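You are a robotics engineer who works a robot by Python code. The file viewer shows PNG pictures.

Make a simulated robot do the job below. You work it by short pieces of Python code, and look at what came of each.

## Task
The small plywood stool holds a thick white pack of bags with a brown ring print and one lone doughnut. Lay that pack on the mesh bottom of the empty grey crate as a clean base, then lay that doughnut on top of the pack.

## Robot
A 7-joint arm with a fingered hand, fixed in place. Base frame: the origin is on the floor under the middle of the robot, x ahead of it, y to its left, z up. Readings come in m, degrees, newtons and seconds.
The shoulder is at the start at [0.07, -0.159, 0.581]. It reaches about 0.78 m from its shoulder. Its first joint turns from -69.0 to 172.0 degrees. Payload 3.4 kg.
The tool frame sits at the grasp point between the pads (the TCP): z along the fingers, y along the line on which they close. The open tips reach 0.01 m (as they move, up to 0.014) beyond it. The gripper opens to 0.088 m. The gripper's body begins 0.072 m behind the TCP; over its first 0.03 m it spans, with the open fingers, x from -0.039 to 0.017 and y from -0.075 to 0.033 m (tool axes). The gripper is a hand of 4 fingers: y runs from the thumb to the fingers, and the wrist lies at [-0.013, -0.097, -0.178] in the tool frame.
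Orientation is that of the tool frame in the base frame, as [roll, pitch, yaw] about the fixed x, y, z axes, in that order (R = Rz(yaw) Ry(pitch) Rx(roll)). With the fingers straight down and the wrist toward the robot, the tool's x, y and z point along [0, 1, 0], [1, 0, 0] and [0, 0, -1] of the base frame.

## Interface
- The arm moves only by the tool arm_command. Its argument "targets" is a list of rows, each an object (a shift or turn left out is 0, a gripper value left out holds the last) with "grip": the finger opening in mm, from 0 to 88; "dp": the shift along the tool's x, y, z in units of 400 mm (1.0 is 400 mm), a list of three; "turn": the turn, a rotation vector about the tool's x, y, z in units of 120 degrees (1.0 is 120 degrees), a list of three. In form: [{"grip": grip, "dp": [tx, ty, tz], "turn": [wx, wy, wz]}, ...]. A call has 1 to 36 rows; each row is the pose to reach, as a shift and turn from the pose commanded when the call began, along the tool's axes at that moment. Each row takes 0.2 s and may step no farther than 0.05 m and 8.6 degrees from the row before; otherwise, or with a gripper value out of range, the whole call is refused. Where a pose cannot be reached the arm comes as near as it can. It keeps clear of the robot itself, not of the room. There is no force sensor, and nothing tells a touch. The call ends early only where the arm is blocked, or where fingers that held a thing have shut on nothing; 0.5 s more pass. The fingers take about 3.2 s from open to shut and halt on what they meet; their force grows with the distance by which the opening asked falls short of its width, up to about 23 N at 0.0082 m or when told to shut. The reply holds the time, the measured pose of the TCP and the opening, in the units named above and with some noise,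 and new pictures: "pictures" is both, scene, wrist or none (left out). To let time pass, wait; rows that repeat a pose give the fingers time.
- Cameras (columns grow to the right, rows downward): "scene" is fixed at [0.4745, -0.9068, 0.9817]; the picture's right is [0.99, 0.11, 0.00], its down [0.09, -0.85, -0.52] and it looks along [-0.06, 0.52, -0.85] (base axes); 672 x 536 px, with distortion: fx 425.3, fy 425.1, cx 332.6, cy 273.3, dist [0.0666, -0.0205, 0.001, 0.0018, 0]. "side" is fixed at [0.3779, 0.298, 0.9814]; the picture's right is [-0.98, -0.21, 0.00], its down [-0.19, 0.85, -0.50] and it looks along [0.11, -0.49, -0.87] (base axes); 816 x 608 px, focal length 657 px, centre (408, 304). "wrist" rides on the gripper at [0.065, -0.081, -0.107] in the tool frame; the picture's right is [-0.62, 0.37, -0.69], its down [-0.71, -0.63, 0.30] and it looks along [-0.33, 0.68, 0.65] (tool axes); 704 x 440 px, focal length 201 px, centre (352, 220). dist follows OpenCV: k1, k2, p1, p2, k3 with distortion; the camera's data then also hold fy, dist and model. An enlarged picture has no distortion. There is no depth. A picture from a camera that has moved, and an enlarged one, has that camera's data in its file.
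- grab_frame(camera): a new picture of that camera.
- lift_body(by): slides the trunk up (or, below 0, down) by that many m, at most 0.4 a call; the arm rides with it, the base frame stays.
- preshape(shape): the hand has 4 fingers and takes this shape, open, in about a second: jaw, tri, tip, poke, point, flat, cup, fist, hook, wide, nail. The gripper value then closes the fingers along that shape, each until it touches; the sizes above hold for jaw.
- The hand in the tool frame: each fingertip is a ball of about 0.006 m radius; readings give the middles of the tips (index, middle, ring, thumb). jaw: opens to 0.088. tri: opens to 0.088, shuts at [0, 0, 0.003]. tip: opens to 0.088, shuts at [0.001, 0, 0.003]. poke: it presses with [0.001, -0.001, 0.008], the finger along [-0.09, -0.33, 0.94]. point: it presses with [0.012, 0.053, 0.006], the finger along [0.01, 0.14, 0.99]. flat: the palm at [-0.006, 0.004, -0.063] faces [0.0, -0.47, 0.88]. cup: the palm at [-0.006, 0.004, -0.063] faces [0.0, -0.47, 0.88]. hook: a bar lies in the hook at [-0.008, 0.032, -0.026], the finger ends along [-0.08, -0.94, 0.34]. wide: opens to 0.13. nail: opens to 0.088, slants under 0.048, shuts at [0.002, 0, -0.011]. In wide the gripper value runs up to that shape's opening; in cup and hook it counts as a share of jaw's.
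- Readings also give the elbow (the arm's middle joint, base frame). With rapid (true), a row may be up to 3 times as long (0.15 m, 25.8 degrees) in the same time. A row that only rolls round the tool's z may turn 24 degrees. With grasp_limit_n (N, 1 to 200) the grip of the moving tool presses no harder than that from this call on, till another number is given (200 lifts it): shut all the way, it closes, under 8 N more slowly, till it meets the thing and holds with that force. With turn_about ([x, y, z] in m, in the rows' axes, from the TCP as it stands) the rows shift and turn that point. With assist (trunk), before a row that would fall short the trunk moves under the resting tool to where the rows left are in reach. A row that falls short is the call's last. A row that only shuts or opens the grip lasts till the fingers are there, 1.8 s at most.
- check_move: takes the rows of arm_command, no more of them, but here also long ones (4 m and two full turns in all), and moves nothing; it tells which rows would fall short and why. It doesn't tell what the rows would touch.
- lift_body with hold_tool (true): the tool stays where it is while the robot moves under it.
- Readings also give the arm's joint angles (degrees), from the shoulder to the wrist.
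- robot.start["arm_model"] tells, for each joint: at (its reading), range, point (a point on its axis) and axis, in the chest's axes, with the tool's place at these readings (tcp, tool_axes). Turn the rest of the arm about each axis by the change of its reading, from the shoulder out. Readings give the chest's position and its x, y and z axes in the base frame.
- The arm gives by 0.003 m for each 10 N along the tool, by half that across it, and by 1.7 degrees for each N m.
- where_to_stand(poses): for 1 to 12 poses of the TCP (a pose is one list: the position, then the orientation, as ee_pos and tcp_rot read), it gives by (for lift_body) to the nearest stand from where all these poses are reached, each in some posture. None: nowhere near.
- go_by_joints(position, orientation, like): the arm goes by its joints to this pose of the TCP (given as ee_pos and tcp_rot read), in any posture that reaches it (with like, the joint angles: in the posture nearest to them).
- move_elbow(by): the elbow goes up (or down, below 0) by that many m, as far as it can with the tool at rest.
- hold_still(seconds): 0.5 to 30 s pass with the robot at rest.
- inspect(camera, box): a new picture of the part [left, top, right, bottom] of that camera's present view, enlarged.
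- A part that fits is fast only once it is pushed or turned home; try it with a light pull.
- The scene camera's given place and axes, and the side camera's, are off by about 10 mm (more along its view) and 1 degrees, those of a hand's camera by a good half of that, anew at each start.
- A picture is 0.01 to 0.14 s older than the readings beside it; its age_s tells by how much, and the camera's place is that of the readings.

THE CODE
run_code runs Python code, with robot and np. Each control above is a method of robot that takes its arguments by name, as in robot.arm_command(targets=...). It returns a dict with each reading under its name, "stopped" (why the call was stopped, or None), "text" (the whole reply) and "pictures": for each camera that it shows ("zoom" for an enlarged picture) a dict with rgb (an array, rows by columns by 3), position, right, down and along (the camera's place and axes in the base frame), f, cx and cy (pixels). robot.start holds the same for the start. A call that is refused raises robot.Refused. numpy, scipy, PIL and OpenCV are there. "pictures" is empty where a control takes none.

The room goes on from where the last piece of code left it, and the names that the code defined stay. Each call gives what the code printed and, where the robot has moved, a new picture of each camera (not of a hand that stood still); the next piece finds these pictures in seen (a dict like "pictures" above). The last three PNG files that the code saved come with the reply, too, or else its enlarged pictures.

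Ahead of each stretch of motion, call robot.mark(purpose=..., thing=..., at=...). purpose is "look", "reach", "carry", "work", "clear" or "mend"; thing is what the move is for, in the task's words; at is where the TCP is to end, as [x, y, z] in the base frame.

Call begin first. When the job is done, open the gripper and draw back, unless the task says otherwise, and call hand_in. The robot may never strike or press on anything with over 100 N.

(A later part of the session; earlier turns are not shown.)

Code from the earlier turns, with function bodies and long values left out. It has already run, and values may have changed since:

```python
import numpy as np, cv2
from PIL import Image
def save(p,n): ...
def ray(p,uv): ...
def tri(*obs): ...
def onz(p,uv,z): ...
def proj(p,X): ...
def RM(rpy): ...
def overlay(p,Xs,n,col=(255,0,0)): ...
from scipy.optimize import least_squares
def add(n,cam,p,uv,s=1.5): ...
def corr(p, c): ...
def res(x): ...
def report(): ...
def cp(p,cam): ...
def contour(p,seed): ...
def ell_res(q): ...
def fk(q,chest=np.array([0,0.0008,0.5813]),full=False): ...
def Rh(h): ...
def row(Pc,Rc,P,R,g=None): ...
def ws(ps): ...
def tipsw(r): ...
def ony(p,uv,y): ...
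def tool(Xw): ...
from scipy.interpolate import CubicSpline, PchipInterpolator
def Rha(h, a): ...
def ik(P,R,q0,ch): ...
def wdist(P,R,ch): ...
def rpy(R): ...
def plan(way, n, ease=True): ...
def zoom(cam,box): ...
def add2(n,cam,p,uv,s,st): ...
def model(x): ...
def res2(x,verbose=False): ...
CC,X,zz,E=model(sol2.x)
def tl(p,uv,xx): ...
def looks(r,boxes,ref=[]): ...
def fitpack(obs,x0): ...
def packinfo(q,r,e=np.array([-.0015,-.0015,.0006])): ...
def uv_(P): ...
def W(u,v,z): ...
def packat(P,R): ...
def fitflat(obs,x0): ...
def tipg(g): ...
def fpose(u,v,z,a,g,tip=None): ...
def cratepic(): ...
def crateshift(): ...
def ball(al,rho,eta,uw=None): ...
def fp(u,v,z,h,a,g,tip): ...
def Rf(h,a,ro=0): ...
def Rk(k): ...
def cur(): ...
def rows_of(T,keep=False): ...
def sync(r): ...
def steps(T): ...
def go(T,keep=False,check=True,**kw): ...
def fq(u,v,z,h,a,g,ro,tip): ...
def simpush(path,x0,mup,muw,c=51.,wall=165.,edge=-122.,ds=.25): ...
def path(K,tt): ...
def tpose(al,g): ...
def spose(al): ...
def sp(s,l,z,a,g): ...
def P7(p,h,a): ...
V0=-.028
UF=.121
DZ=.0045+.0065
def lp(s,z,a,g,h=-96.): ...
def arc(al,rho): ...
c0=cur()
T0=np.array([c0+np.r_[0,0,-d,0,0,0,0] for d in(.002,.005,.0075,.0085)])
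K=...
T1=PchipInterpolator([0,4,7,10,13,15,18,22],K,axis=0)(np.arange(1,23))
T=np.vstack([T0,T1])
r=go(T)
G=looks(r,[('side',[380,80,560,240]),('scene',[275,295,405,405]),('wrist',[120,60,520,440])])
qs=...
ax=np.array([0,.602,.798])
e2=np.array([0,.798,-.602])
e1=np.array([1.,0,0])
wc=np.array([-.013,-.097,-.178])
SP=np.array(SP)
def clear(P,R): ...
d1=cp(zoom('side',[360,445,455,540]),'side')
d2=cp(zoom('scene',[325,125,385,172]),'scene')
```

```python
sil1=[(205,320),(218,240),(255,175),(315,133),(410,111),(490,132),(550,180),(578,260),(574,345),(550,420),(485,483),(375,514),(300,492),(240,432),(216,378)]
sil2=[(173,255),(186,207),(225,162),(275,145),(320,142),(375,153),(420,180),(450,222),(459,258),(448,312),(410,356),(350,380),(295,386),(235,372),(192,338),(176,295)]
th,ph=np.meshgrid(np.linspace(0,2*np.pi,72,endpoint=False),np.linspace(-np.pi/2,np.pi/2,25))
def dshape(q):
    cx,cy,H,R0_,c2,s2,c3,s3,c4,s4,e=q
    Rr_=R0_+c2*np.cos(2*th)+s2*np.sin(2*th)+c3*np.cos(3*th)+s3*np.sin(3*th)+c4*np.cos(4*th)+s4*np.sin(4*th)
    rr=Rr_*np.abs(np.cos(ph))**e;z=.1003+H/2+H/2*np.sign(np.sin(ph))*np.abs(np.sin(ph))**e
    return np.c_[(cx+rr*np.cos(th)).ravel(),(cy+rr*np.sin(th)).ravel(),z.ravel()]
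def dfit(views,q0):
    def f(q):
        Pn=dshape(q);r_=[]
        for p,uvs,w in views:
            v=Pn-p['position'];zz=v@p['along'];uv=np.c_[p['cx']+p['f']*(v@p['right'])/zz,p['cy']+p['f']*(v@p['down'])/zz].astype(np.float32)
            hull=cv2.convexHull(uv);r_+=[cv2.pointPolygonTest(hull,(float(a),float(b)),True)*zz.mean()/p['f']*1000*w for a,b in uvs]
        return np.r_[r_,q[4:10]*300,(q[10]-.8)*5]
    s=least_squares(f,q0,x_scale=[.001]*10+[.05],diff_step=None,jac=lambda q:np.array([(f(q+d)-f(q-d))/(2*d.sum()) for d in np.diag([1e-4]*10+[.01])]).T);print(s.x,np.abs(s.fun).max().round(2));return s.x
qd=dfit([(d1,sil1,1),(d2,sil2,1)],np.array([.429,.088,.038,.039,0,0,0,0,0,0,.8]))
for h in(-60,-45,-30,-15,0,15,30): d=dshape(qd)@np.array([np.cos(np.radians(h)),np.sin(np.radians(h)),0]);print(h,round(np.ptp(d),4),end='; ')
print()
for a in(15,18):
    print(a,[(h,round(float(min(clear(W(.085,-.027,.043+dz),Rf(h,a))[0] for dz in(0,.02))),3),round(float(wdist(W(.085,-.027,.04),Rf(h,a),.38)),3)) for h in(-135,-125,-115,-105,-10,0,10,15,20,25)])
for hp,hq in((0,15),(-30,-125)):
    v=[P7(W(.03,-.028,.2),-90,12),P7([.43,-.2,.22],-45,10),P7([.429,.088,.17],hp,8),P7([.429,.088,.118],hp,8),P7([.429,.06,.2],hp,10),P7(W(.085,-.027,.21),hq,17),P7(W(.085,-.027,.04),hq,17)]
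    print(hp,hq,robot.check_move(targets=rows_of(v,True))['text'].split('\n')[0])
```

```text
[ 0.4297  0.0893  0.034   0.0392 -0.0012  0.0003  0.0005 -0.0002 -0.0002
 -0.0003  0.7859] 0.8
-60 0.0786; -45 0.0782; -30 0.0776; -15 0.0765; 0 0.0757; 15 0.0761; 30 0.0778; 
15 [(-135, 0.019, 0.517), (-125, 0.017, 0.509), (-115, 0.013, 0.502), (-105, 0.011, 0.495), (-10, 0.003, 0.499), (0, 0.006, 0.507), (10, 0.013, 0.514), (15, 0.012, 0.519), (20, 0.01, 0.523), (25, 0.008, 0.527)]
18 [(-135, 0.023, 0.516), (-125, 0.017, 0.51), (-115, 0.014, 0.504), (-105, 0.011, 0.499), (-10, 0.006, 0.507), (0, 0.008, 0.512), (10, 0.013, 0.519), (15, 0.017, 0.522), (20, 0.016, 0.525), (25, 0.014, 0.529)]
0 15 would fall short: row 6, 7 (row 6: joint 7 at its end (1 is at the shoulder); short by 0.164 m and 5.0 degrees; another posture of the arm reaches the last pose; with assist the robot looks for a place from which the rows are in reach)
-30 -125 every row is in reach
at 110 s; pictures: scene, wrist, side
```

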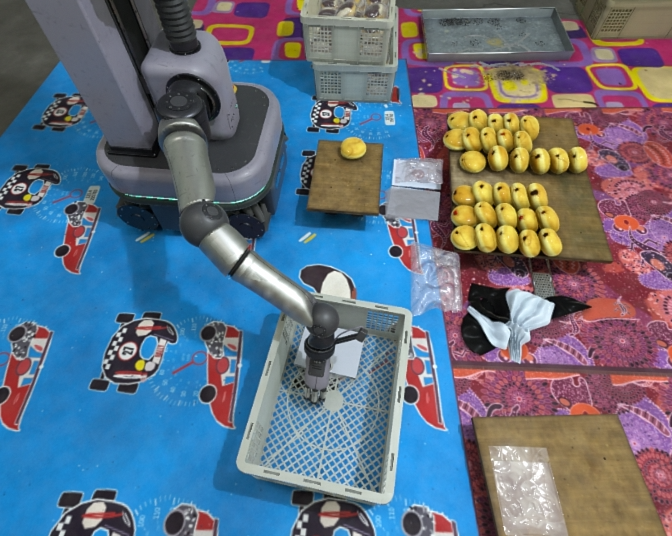

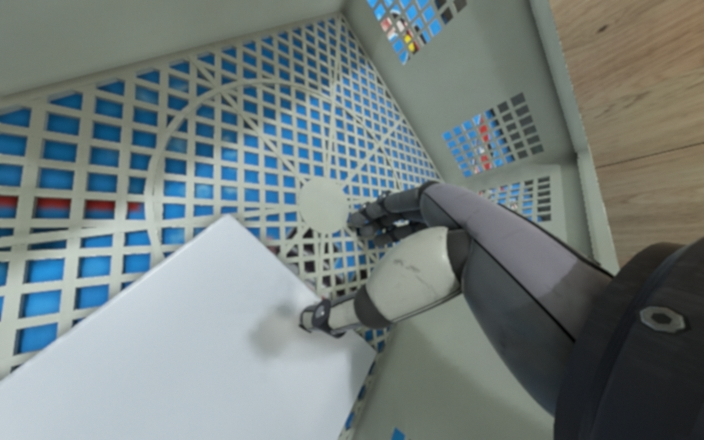

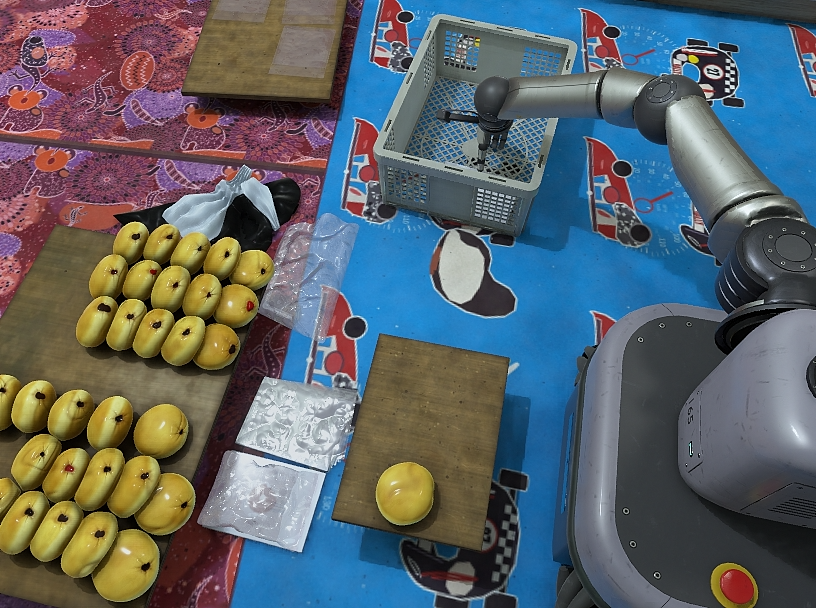

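```python
def Q7(p,h,a,g): return np.r_[p,h,a,g,0]
HD=-45.;RD=Rf(HD,5);PD=np.array([qd[0],qd[1],.1197])+.004*RD[:,0]
T=path([Q7(W(.018,V0,.07),-96,12,74),Q7(W(.055,V0,.175),-92,11,86),Q7(W(.20,-.035,.215),-80,9,100),Q7([.43,-.08,.205],-54,6,100),Q7([PD[0],PD[1]-.015,.172],-46,5,100),Q7([PD[0],PD[1],.156],HD,5,100)],[3,7,12,20,25,27])
print([round(float(clear(k[:3],Rk(k))[0]),3) for k in T[:14]],steps(T))
robot.mark(purpose='reach',thing='doughnut',at=list(map(float,PD)))
r=go(T)
G=looks(r,[('side',[330,400,490,550]),('scene',[305,95,405,175]),('wrist',[190,130,450,380])])
```

```text
[0.046, 0.049, 0.057, 0.065, 0.063, 0.055, 0.054, 0.051, 0.053, 0.062, 0.067, 0.053, 0.052, 0.061] (np.float64(0.0437), np.float64(3.7))
max step (np.float64(0.0437), np.float64(3.7))
clock: 115.7
ee_pos: [0.4324, 0.0919, 0.1525]
tcp_rot: [-174.3, 0.4, 45.1]
grip_width: 0.0972
shape: wide
fingertips: [[0.0049, 0.0528, 0.0007], [-0.0093, 0.0564, 0.0008], [-0.0228, 0.0565, -0.0032], [0.0, -0.0554, -0.0022]]
joint angles: [100.4, 1.9, 72.9, 96.3, 77.9, 96.1, -41.7]
elbow: [0.3433, -0.1402, 0.4243]
joints allow a turn about the tool's z of: [240.0, -100.0]
trunk travel left (down, up): [-0.003, 0.837]
chest position: [0.0, -0.0005, 0.3822]
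chest axes: [[1.0, 0.0, -0.0007], [0.0, 1.0, 0.0003], [0.0007, -0.0003, 1.0]]
[[0.473  0.0583 0.1465]
 [0.4655 0.0457 0.1462]
 [0.4563 0.0358 0.1502]
 [0.3935 0.1307 0.1602]]
at 116 s; pictures: scene, wrist, side, g1.png, g2.png, g3.png
```

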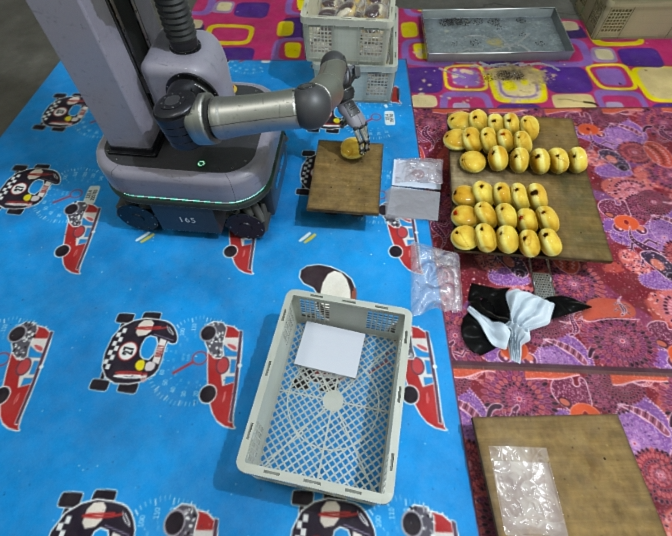

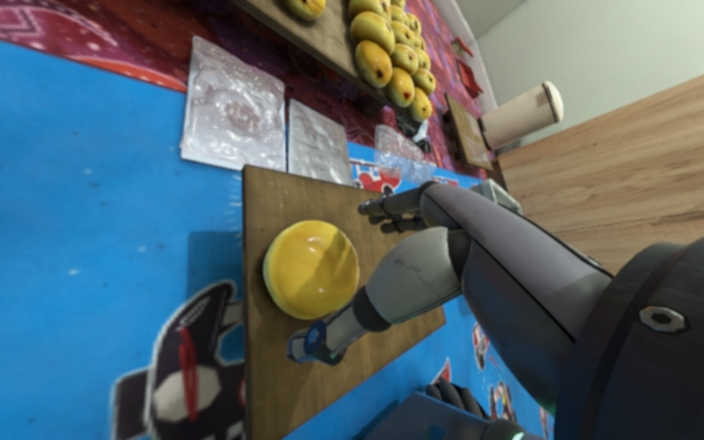

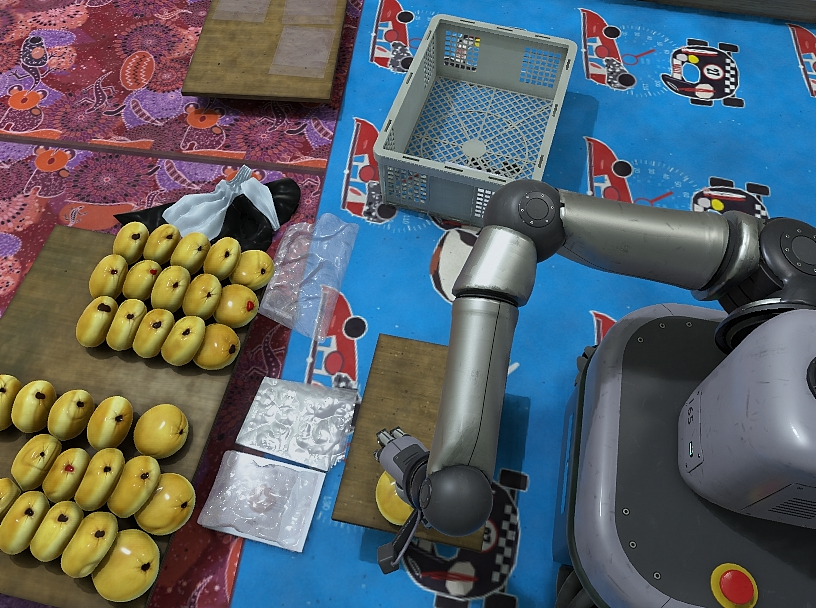

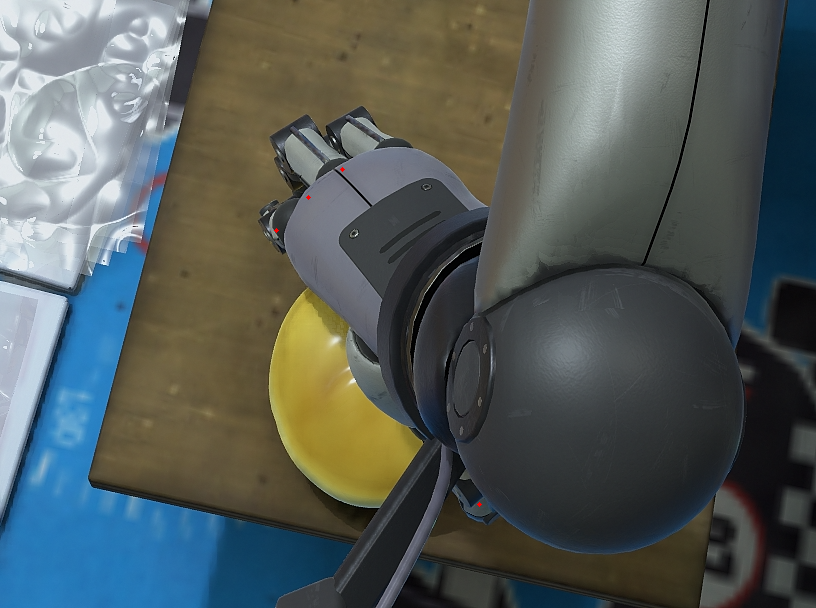

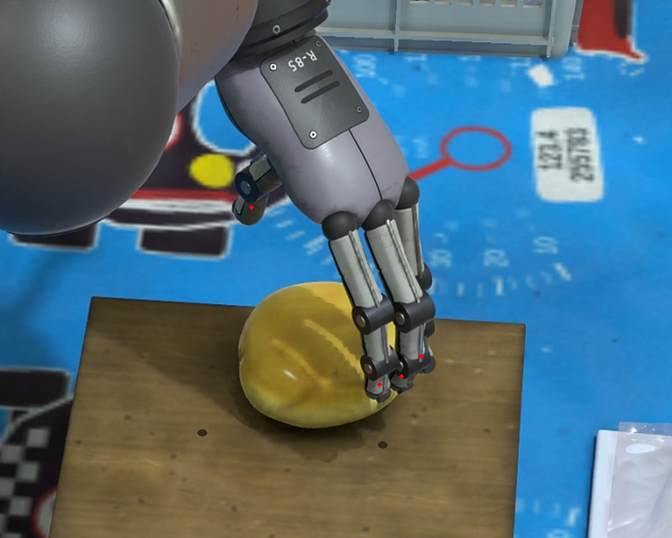

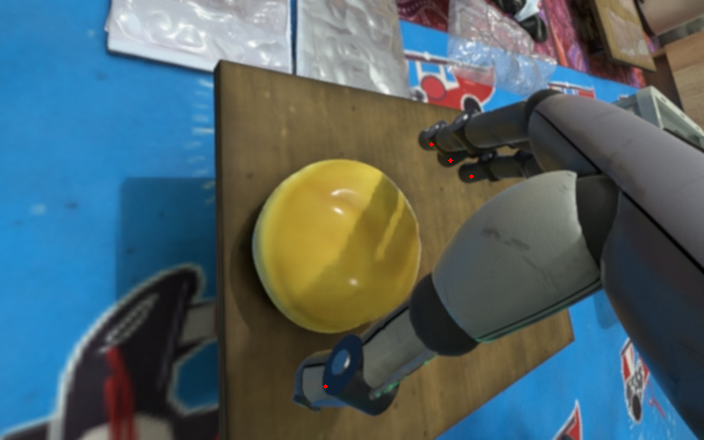

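```python
sil3=[(252,243),(263,205),(295,172),(340,158),(385,174),(412,207),(421,245),(412,287),(330,332),(295,322),(265,288)]
def f(d):
    p=G[2];v=dshape(qd)+d-p['position'];zz=v@p['along'];uv=np.c_[p['cx']+p['f']*(v@p['right'])/zz,p['cy']+p['f']*(v@p['down'])/zz].astype(np.float32);hull=cv2.convexHull(uv)
    return np.r_[[cv2.pointPolygonTest(hull,(float(a),float(b)),True) for a,b in sil3],d*300]
s=least_squares(f,np.zeros(3),jac=lambda q:np.array([(f(q+d)-f(q-d))/2e-4 for d in np.eye(3)*1e-4]).T,x_scale=.001);print(s.x,s.fun.round(1))
print(onz(G[2],(220,60),.1004),X['s_f+'],onz(G[2],(574,340),.1004),X['s_n-'])
k1=cp(zoom('scene',[275,295,405,405]),'scene');save(k1,'k1.png')
```

```text
[0.003  0.0043 0.0016] [-2.  -1.1 -0.1  0.7  1.8 -0.9 -0.6 -0.8 -0.3  0.6  1.9  0.9  1.3  0.5]
[0.5198 0.1402 0.1004] [0.5178 0.137  0.1004] [ 0.3239 -0.1342  0.1004] [ 0.3212 -0.1393  0.1002]
at 116 s; pictures: k1.png
```

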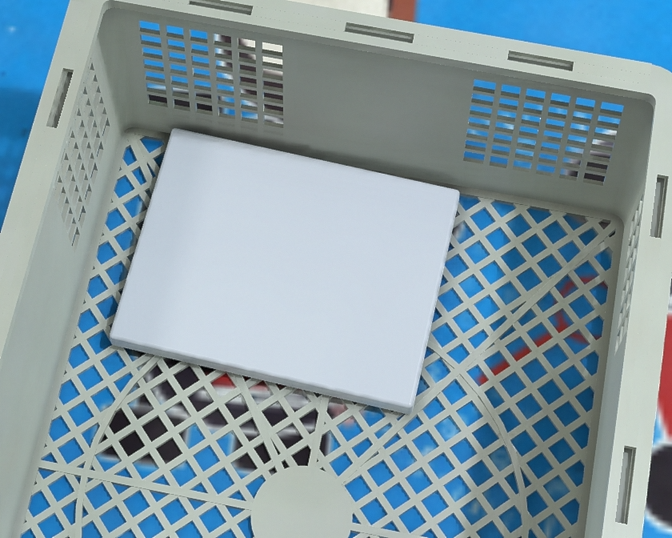

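```python
QPK=fitflat([(k1,{'C':(414,407),'B':(110,338),'A':(172,128),'D':(460,190)},1)],[.425,-.51,.013,-6]);print(uv_(QPK[:3]))
PD=PD+.0025*RD[:,0];PD[2]=.123
T=path([Q7([PD[0],PD[1],.14],HD,4.6,100),Q7(PD,HD,4.4,96)],[3,6])
T=np.vstack([T,Q7(PD,HD,4.4,62)])
robot.mark(purpose='reach',thing='doughnut',at=[float(PD[0]),float(PD[1]),.12])
r=go(T,grasp_limit_n=6)
G=looks(r,[('side',[330,400,490,550]),('scene',[305,95,405,175]),('wrist',[190,130,450,380])])
```

```text
pack [ 0.4243 -0.5072  0.0153 -7.4456] res 0.6
[ 0.0977 -0.0306  0.0153]
max step (np.float64(0.0058), np.float64(0.2))
clock: 118.7
ee_pos: [0.433, 0.0929, 0.1182]
tcp_rot: [-175.1, 0.4, 45.3]
grip_width: 0.0618
shape: wide
fingertips: [[0.0047, 0.0336, 0.0042], [-0.0082, 0.0356, 0.0039], [-0.0232, 0.0325, 0.0001], [-0.0004, -0.0338, 0.0034]]
joint angles: [97.3, 0.0, 69.3, 94.6, 74.9, 93.5, -39.9]
elbow: [0.3486, -0.1321, 0.4059]
joints allow a turn about the tool's z of: [240.0, -100.0]
trunk travel left (down, up): [-0.003, 0.837]
chest position: [0.0, -0.0005, 0.3822]
chest axes: [[1.0, 0.0, -0.0007], [0.0, 1.0, 0.0003], [0.0007, -0.0003, 1.0]]
[[0.4598 0.0729 0.1111]
 [0.4522 0.0623 0.1113]
 [0.4397 0.0536 0.1155]
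 [0.4086 0.1165 0.1177]]
at 119 s; pictures: scene, wrist, side, g1.png, g2.png, g3.png
```

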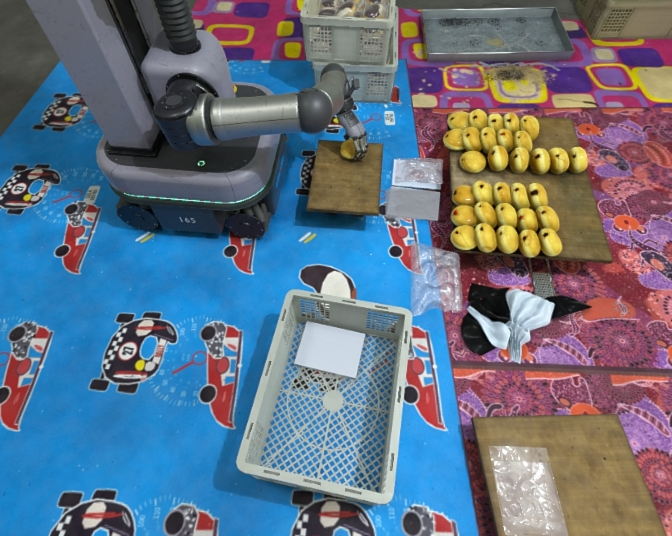

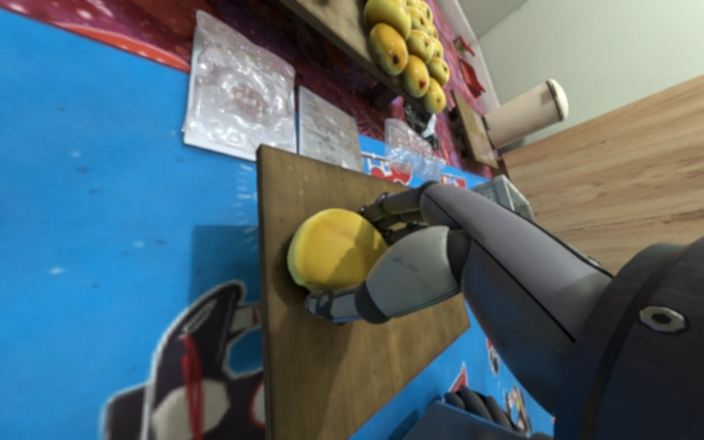

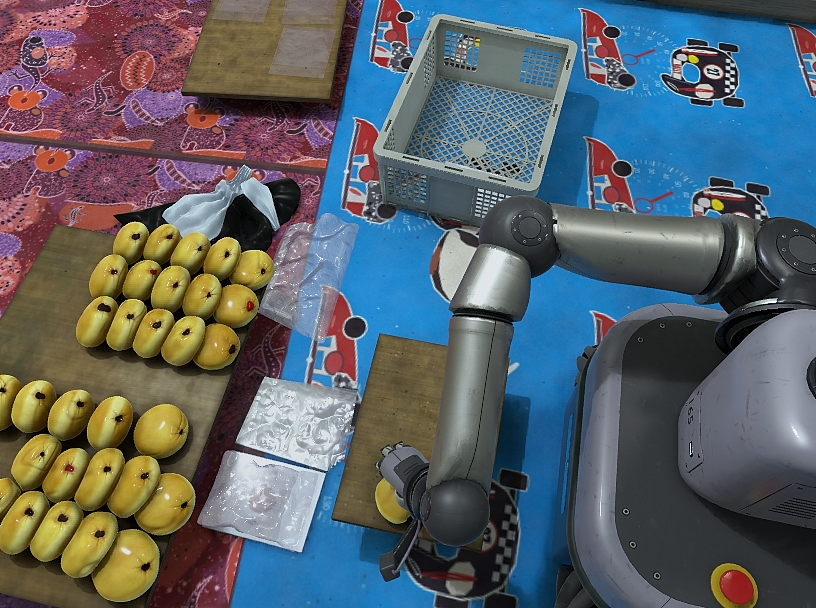

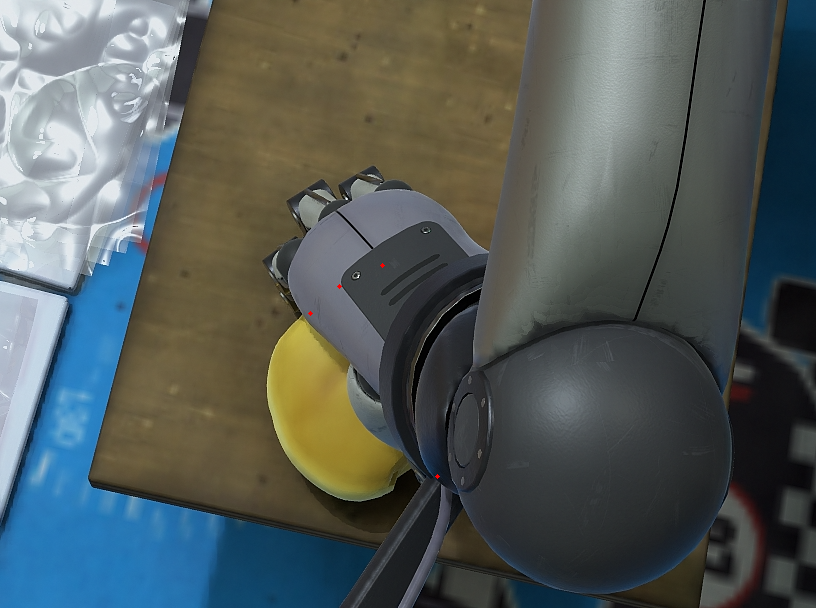

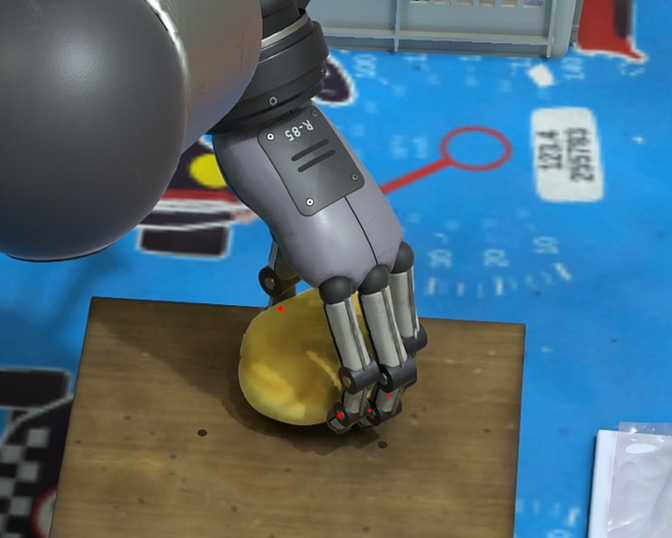

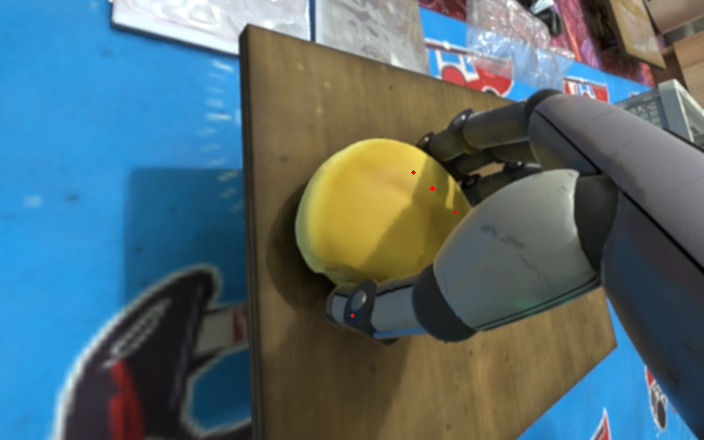

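```python
k1=cp(zoom('wrist',[270,190,420,335]),'wrist');k2=cp(zoom('scene',[325,122,385,172]),'scene');k3=cp(zoom('side',[355,440,450,540]),'side')
for p,n in((k1,'k1.png'),(k2,'k2.png'),(k3,'k3.png')):
    v=dshape(qd)+(s.x if n=='k1.png' else 0)-p['position'];zz=v@p['along'];uv=np.c_[p['cx']+p['f']*(v@p['right'])/zz,p['cy']+p['f']*(v@p['down'])/zz].astype(np.float32)
    im=p['rgb'].copy();cv2.polylines(im,[cv2.convexHull(uv).round().astype(np.int32)],True,(255,0,0),1);Image.fromarray(im).save(n)
```

```text
at 119 s; pictures: k1.png, k2.png, k3.png
```

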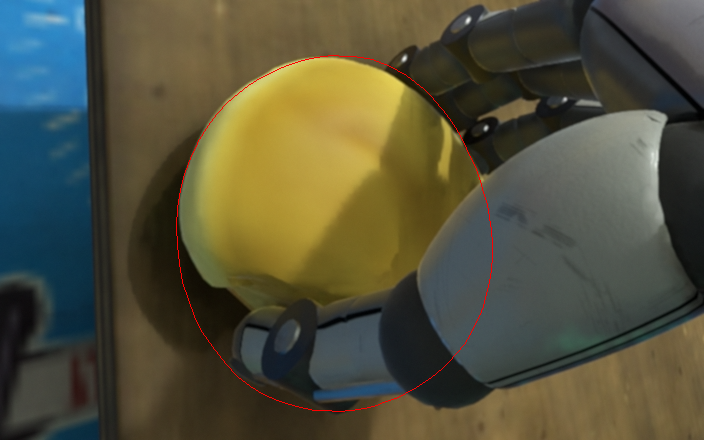

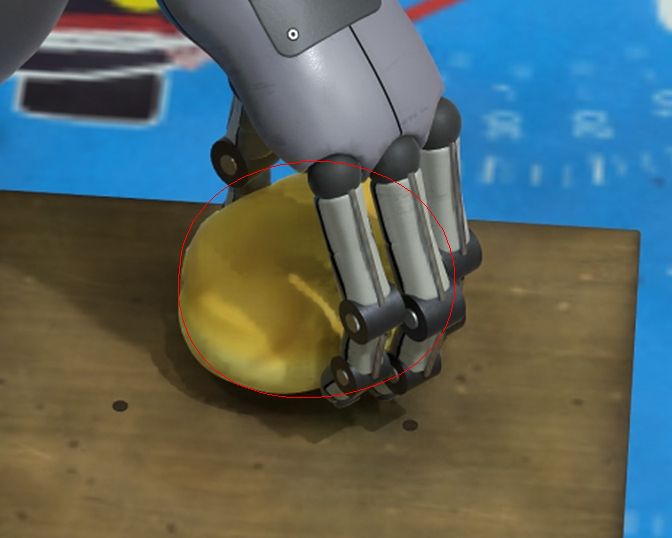

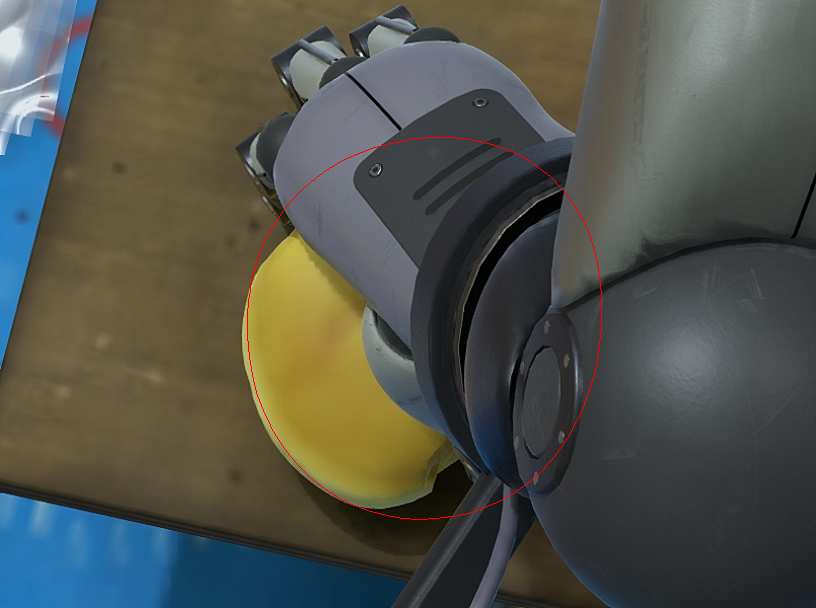

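```python
T=np.array([Q7(PD+[0,0,dz],HD,4.4,66) for dz in(.0005,.003,.009,.017,.023,.026)])
robot.mark(purpose='carry',thing='doughnut',at=list(map(float,W(.085,-.027,.04))))
r=go(T)
G=looks(r,[('side',[330,400,490,550]),('scene',[305,95,405,175]),('wrist',[270,190,420,335])])
```

```text
max step (np.float64(0.008), np.float64(0.0))
clock: 120.6
ee_pos: [0.4336, 0.0938, 0.1458]
tcp_rot: [-175.1, 0.3, 45.3]
grip_width: 0.0648
shape: wide
fingertips: [[0.0049, 0.0397, 0.0038], [-0.0086, 0.0388, 0.0032], [-0.0236, 0.0393, 0.0004], [0.0001, -0.0403, 0.0022]]
joint angles: [100.1, 0.8, 71.7, 95.6, 77.4, 95.5, -41.1]
elbow: [0.346, -0.1345, 0.4198]
joints allow a turn about the tool's z of: [240.0, -100.0]
trunk travel left (down, up): [-0.003, 0.837]
chest position: [0.0, -0.0005, 0.3822]
chest axes: [[1.0, 0.0, -0.0007], [0.0, 1.0, 0.0003], [0.0007, -0.0003, 1.0]]
[[0.4649 0.0697 0.1386]
 [0.4548 0.0607 0.1393]
 [0.4448 0.0495 0.1422]
 [0.405  0.1223 0.147 ]]
at 121 s; pictures: scene, wrist, side, g1.png, g2.png, g3.png
```

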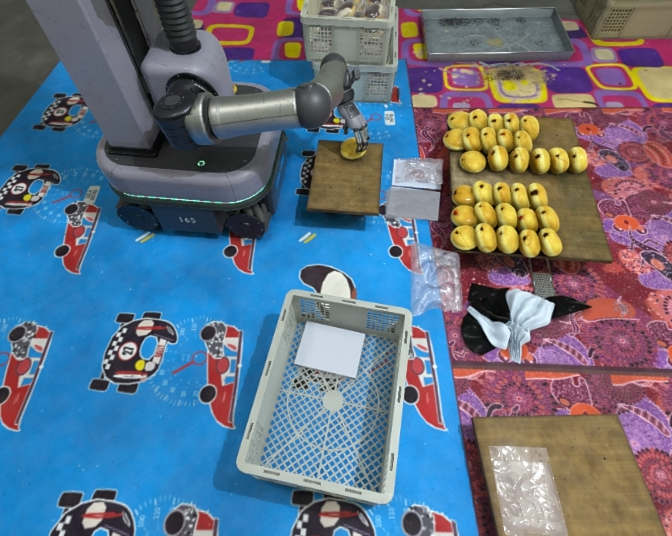

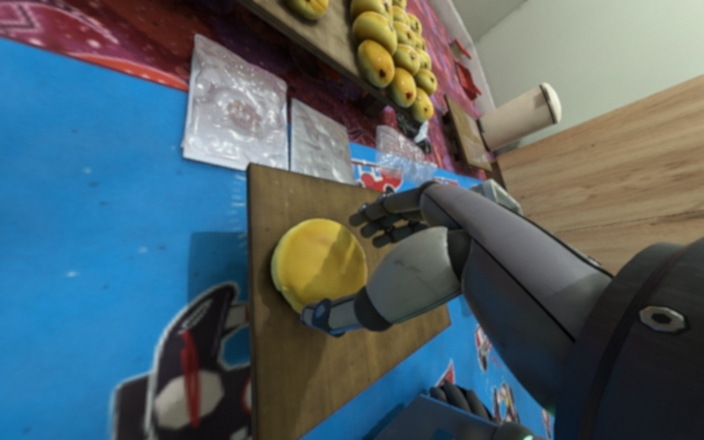

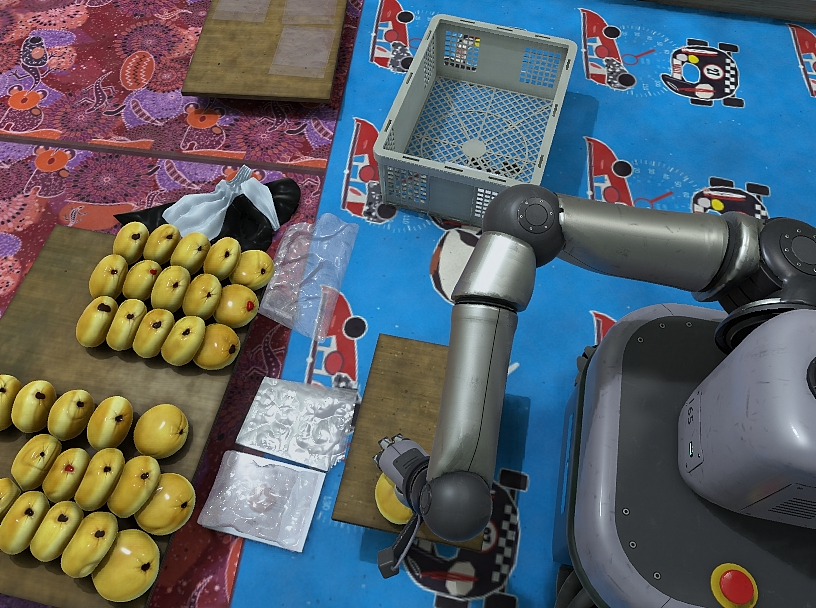

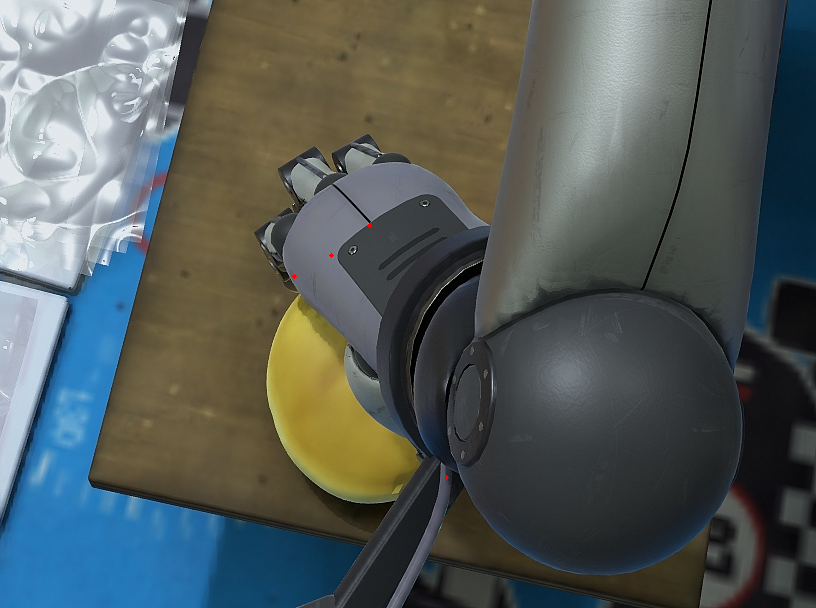

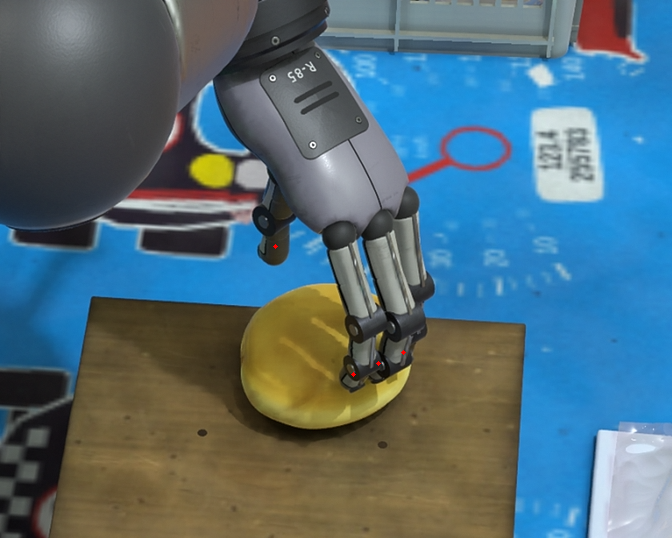

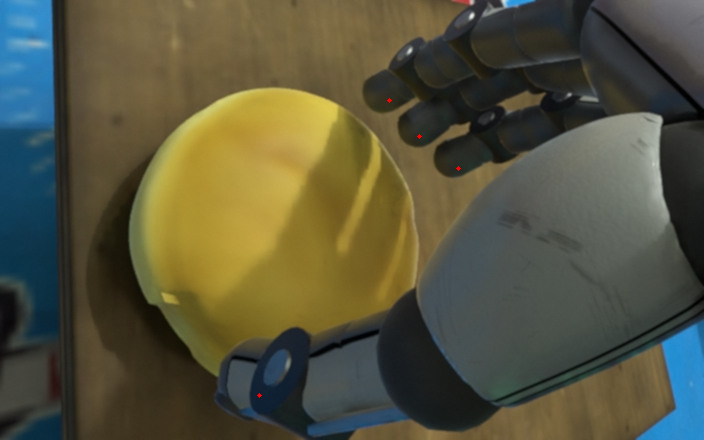

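```python
k1=cp(zoom('wrist',[250,195,400,345]),'wrist');k2=cp(zoom('scene',[325,122,385,172]),'scene');k3=cp(zoom('side',[355,440,450,540]),'side')
def outline(ps,off=np.zeros(3)):
    for p,n in zip(ps,('k1.png','k2.png','k3.png')):
        v=dshape(qd)+off+(s.x if n=='k1.png' else 0)-p['position'];zz=v@p['along'];uv=np.c_[p['cx']+p['f']*(v@p['right'])/zz,p['cy']+p['f']*(v@p['down'])/zz].astype(np.float32)
        im=p['rgb'].copy();cv2.polylines(im,[cv2.convexHull(uv).round().astype(np.int32)],True,(255,0,0),1);Image.fromarray(im).save(n)
outline((k1,k2,k3))
```

```text
at 121 s; pictures: k1.png, k2.png, k3.png
```

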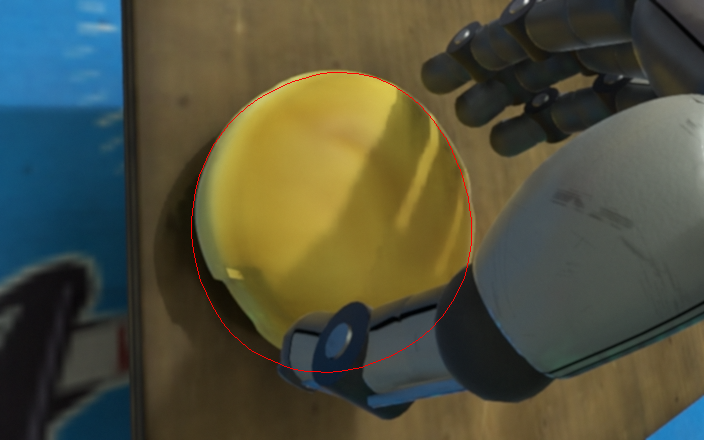

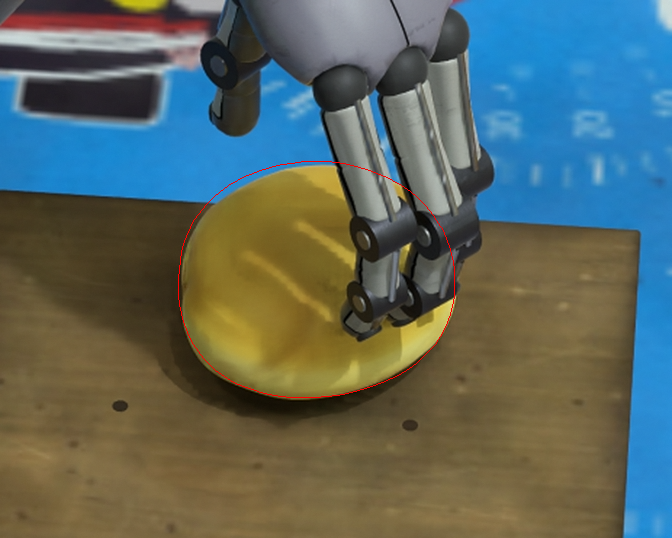

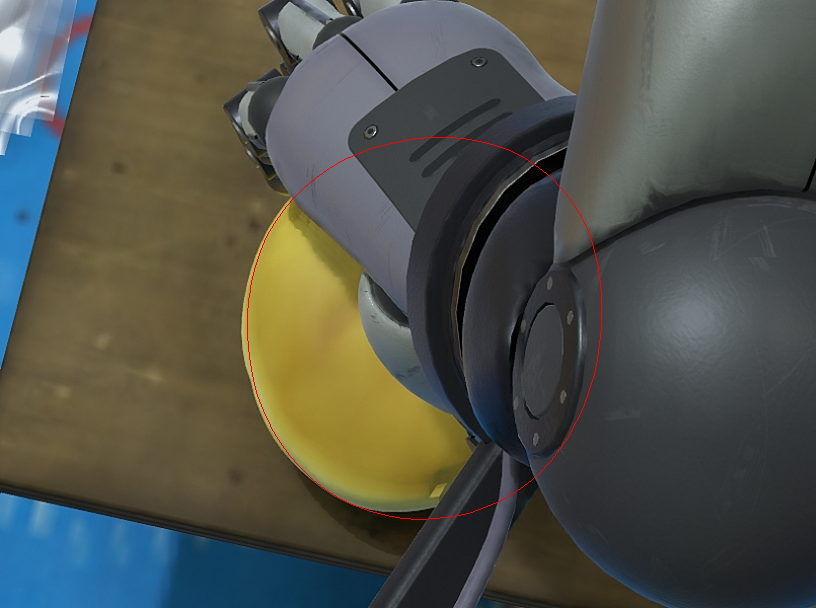

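```python
PD2=PD+[0,0,-.0015]
robot.mark(purpose='mend',thing='doughnut',at=[float(PD[0]),float(PD[1]),.117])
T=np.array([Q7(PD2+[0,0,dz],HD,a,94) for dz,a in((.0275,4.4),(.027,4.2),(.026,4),(.024,3.7),(.020,3.4),(.013,3.2),(.006,3),(.0015,3),(0,3))]+[Q7(PD2,HD,3,60)])
r=go(T,grasp_limit_n=4)
G=looks(r,[('side',[330,400,490,550]),('scene',[305,95,405,175]),('wrist',[270,190,420,335])])
print(robot.check_move(targets=rows_of(np.array([cur()]),True))['text'])
```

```text
max step (np.float64(0.007), np.float64(0.3))
clock: 124.8
ee_pos: [0.4336, 0.0926, 0.1191]
tcp_rot: [-176.4, 0.3, 45.2]
grip_width: 0.0618
shape: wide
fingertips: [[0.0046, 0.0342, 0.0048], [-0.0084, 0.0346, 0.0042], [-0.0231, 0.0319, -0.0008], [0.0006, -0.0356, 0.0036]]
joint angles: [97.8, -0.7, 68.6, 94.5, 74.8, 93.8, -39.2]
elbow: [0.3499, -0.1295, 0.4091]
joints allow a turn about the tool's z of: [230.0, -100.0]
trunk travel left (down, up): [-0.003, 0.837]
chest position: [0.0, -0.0005, 0.3822]
chest axes: [[1.0, 0.0, -0.0007], [0.0, 1.0, 0.0003], [0.0007, -0.0003, 1.0]]
[[0.4608 0.072  0.1121]
 [0.452  0.0625 0.1128]
 [0.4399 0.0537 0.118 ]
 [0.4086 0.1182 0.1177]]
every row is in reach
fingertips at the last pose, as now bent (base frame): [[0.461, 0.073, 0.112], [0.452, 0.063, 0.112], [0.44, 0.055, 0.116], [0.408, 0.119, 0.117]]
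at 125 s; pictures: scene, wrist, side, g1.png, g2.png, g3.png
```

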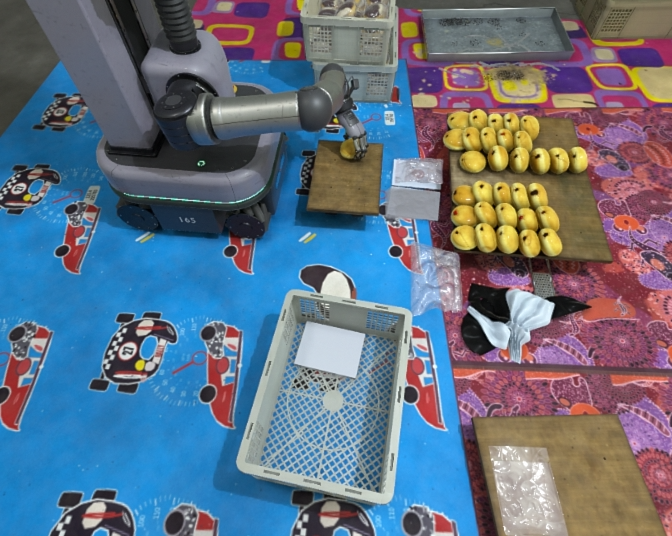

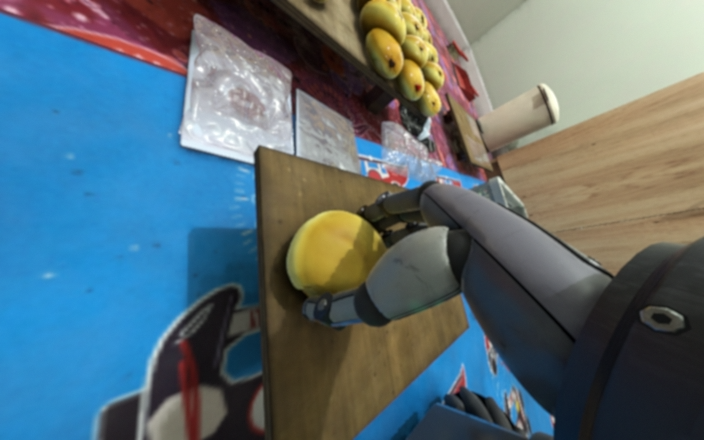

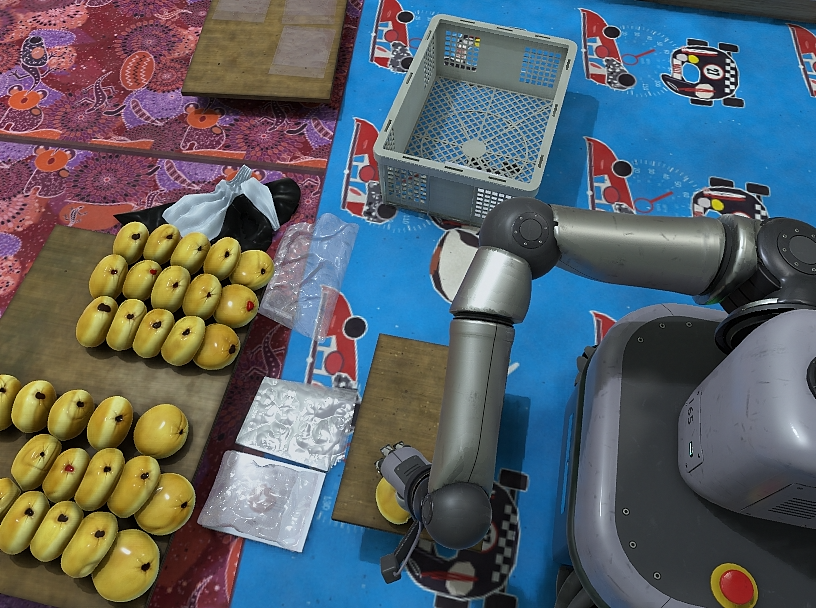

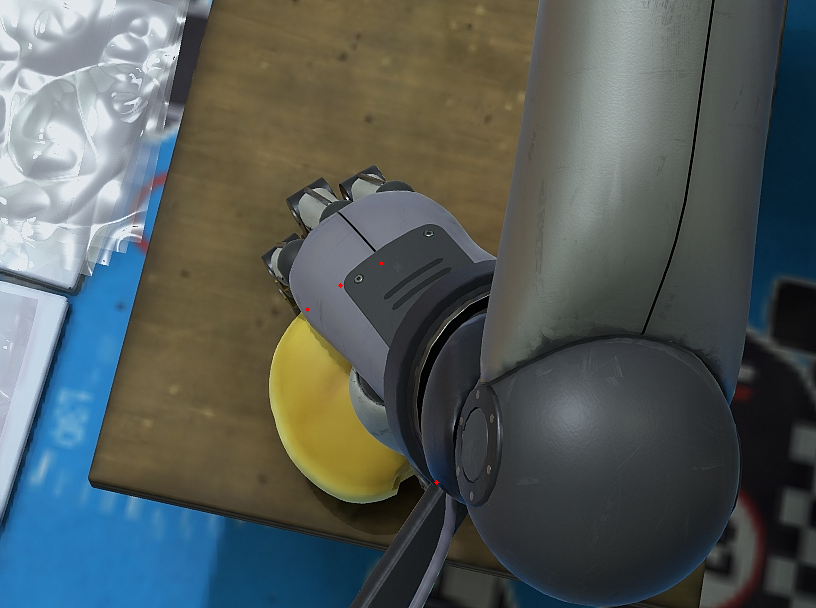

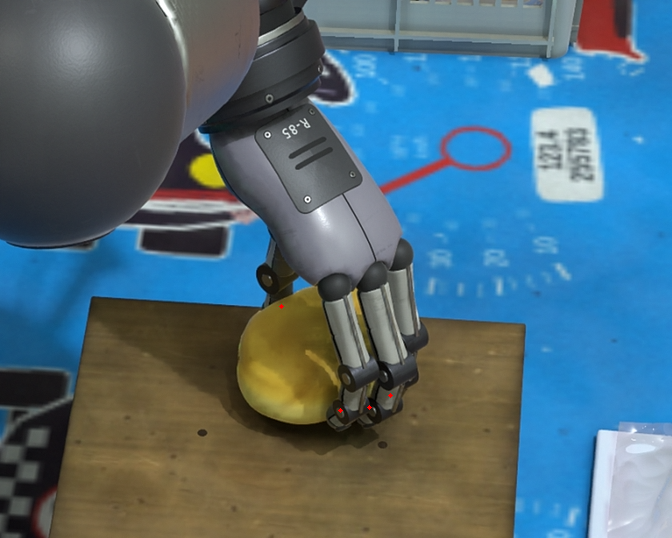

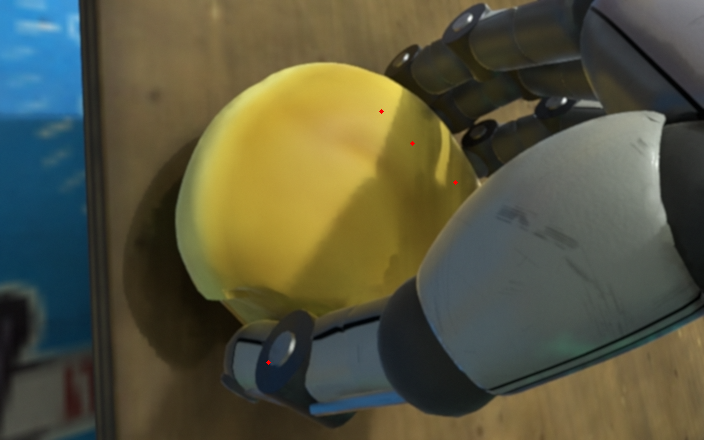

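```python
T=np.array([Q7(PD2+[0,dy,dz],HD,a,60) for dy,dz,a in((0,.002,3),(0,.007,3),(-.001,.015,3.5),(-.003,.023,4),(-.005,.029,4.5),(-.006,.032,5))])
robot.mark(purpose='carry',thing='doughnut',at=list(map(float,W(.085,-.027,.04))))
r=go(T,keep=True)
G=looks(r,[('side',[330,400,490,550]),('scene',[305,95,405,175]),('wrist',[270,190,420,335])])
```

```text
max step (np.float64(0.0082), np.float64(0.5))
clock: 126.5
ee_pos: [0.4327, 0.088, 0.1513]
tcp_rot: [-174.7, 0.3, 45.1]
grip_width: 0.0549
shape: wide
fingertips: [[0.0057, 0.032, 0.003], [-0.0085, 0.0336, 0.004], [-0.0227, 0.0277, -0.0001], [0.0002, -0.0371, 0.0022]]
joint angles: [100.2, 2.6, 72.6, 97.1, 77.3, 96.1, -41.5]
elbow: [0.3495, -0.1429, 0.4206]
joints allow a turn about the tool's z of: [240.0, -100.0]
trunk travel left (down, up): [-0.003, 0.837]
chest position: [0.0, -0.0005, 0.382]
chest axes: [[1.0, 0.0, -0.0008], [0.0, 1.0, 0.0004], [0.0008, -0.0004, 1.0]]
[[0.4591 0.0697 0.1453]
 [0.4501 0.0586 0.1443]
 [0.4362 0.0524 0.149 ]
 [0.4065 0.1144 0.1525]]
at 126 s; pictures: scene, wrist, side, g1.png, g2.png, g3.png
```

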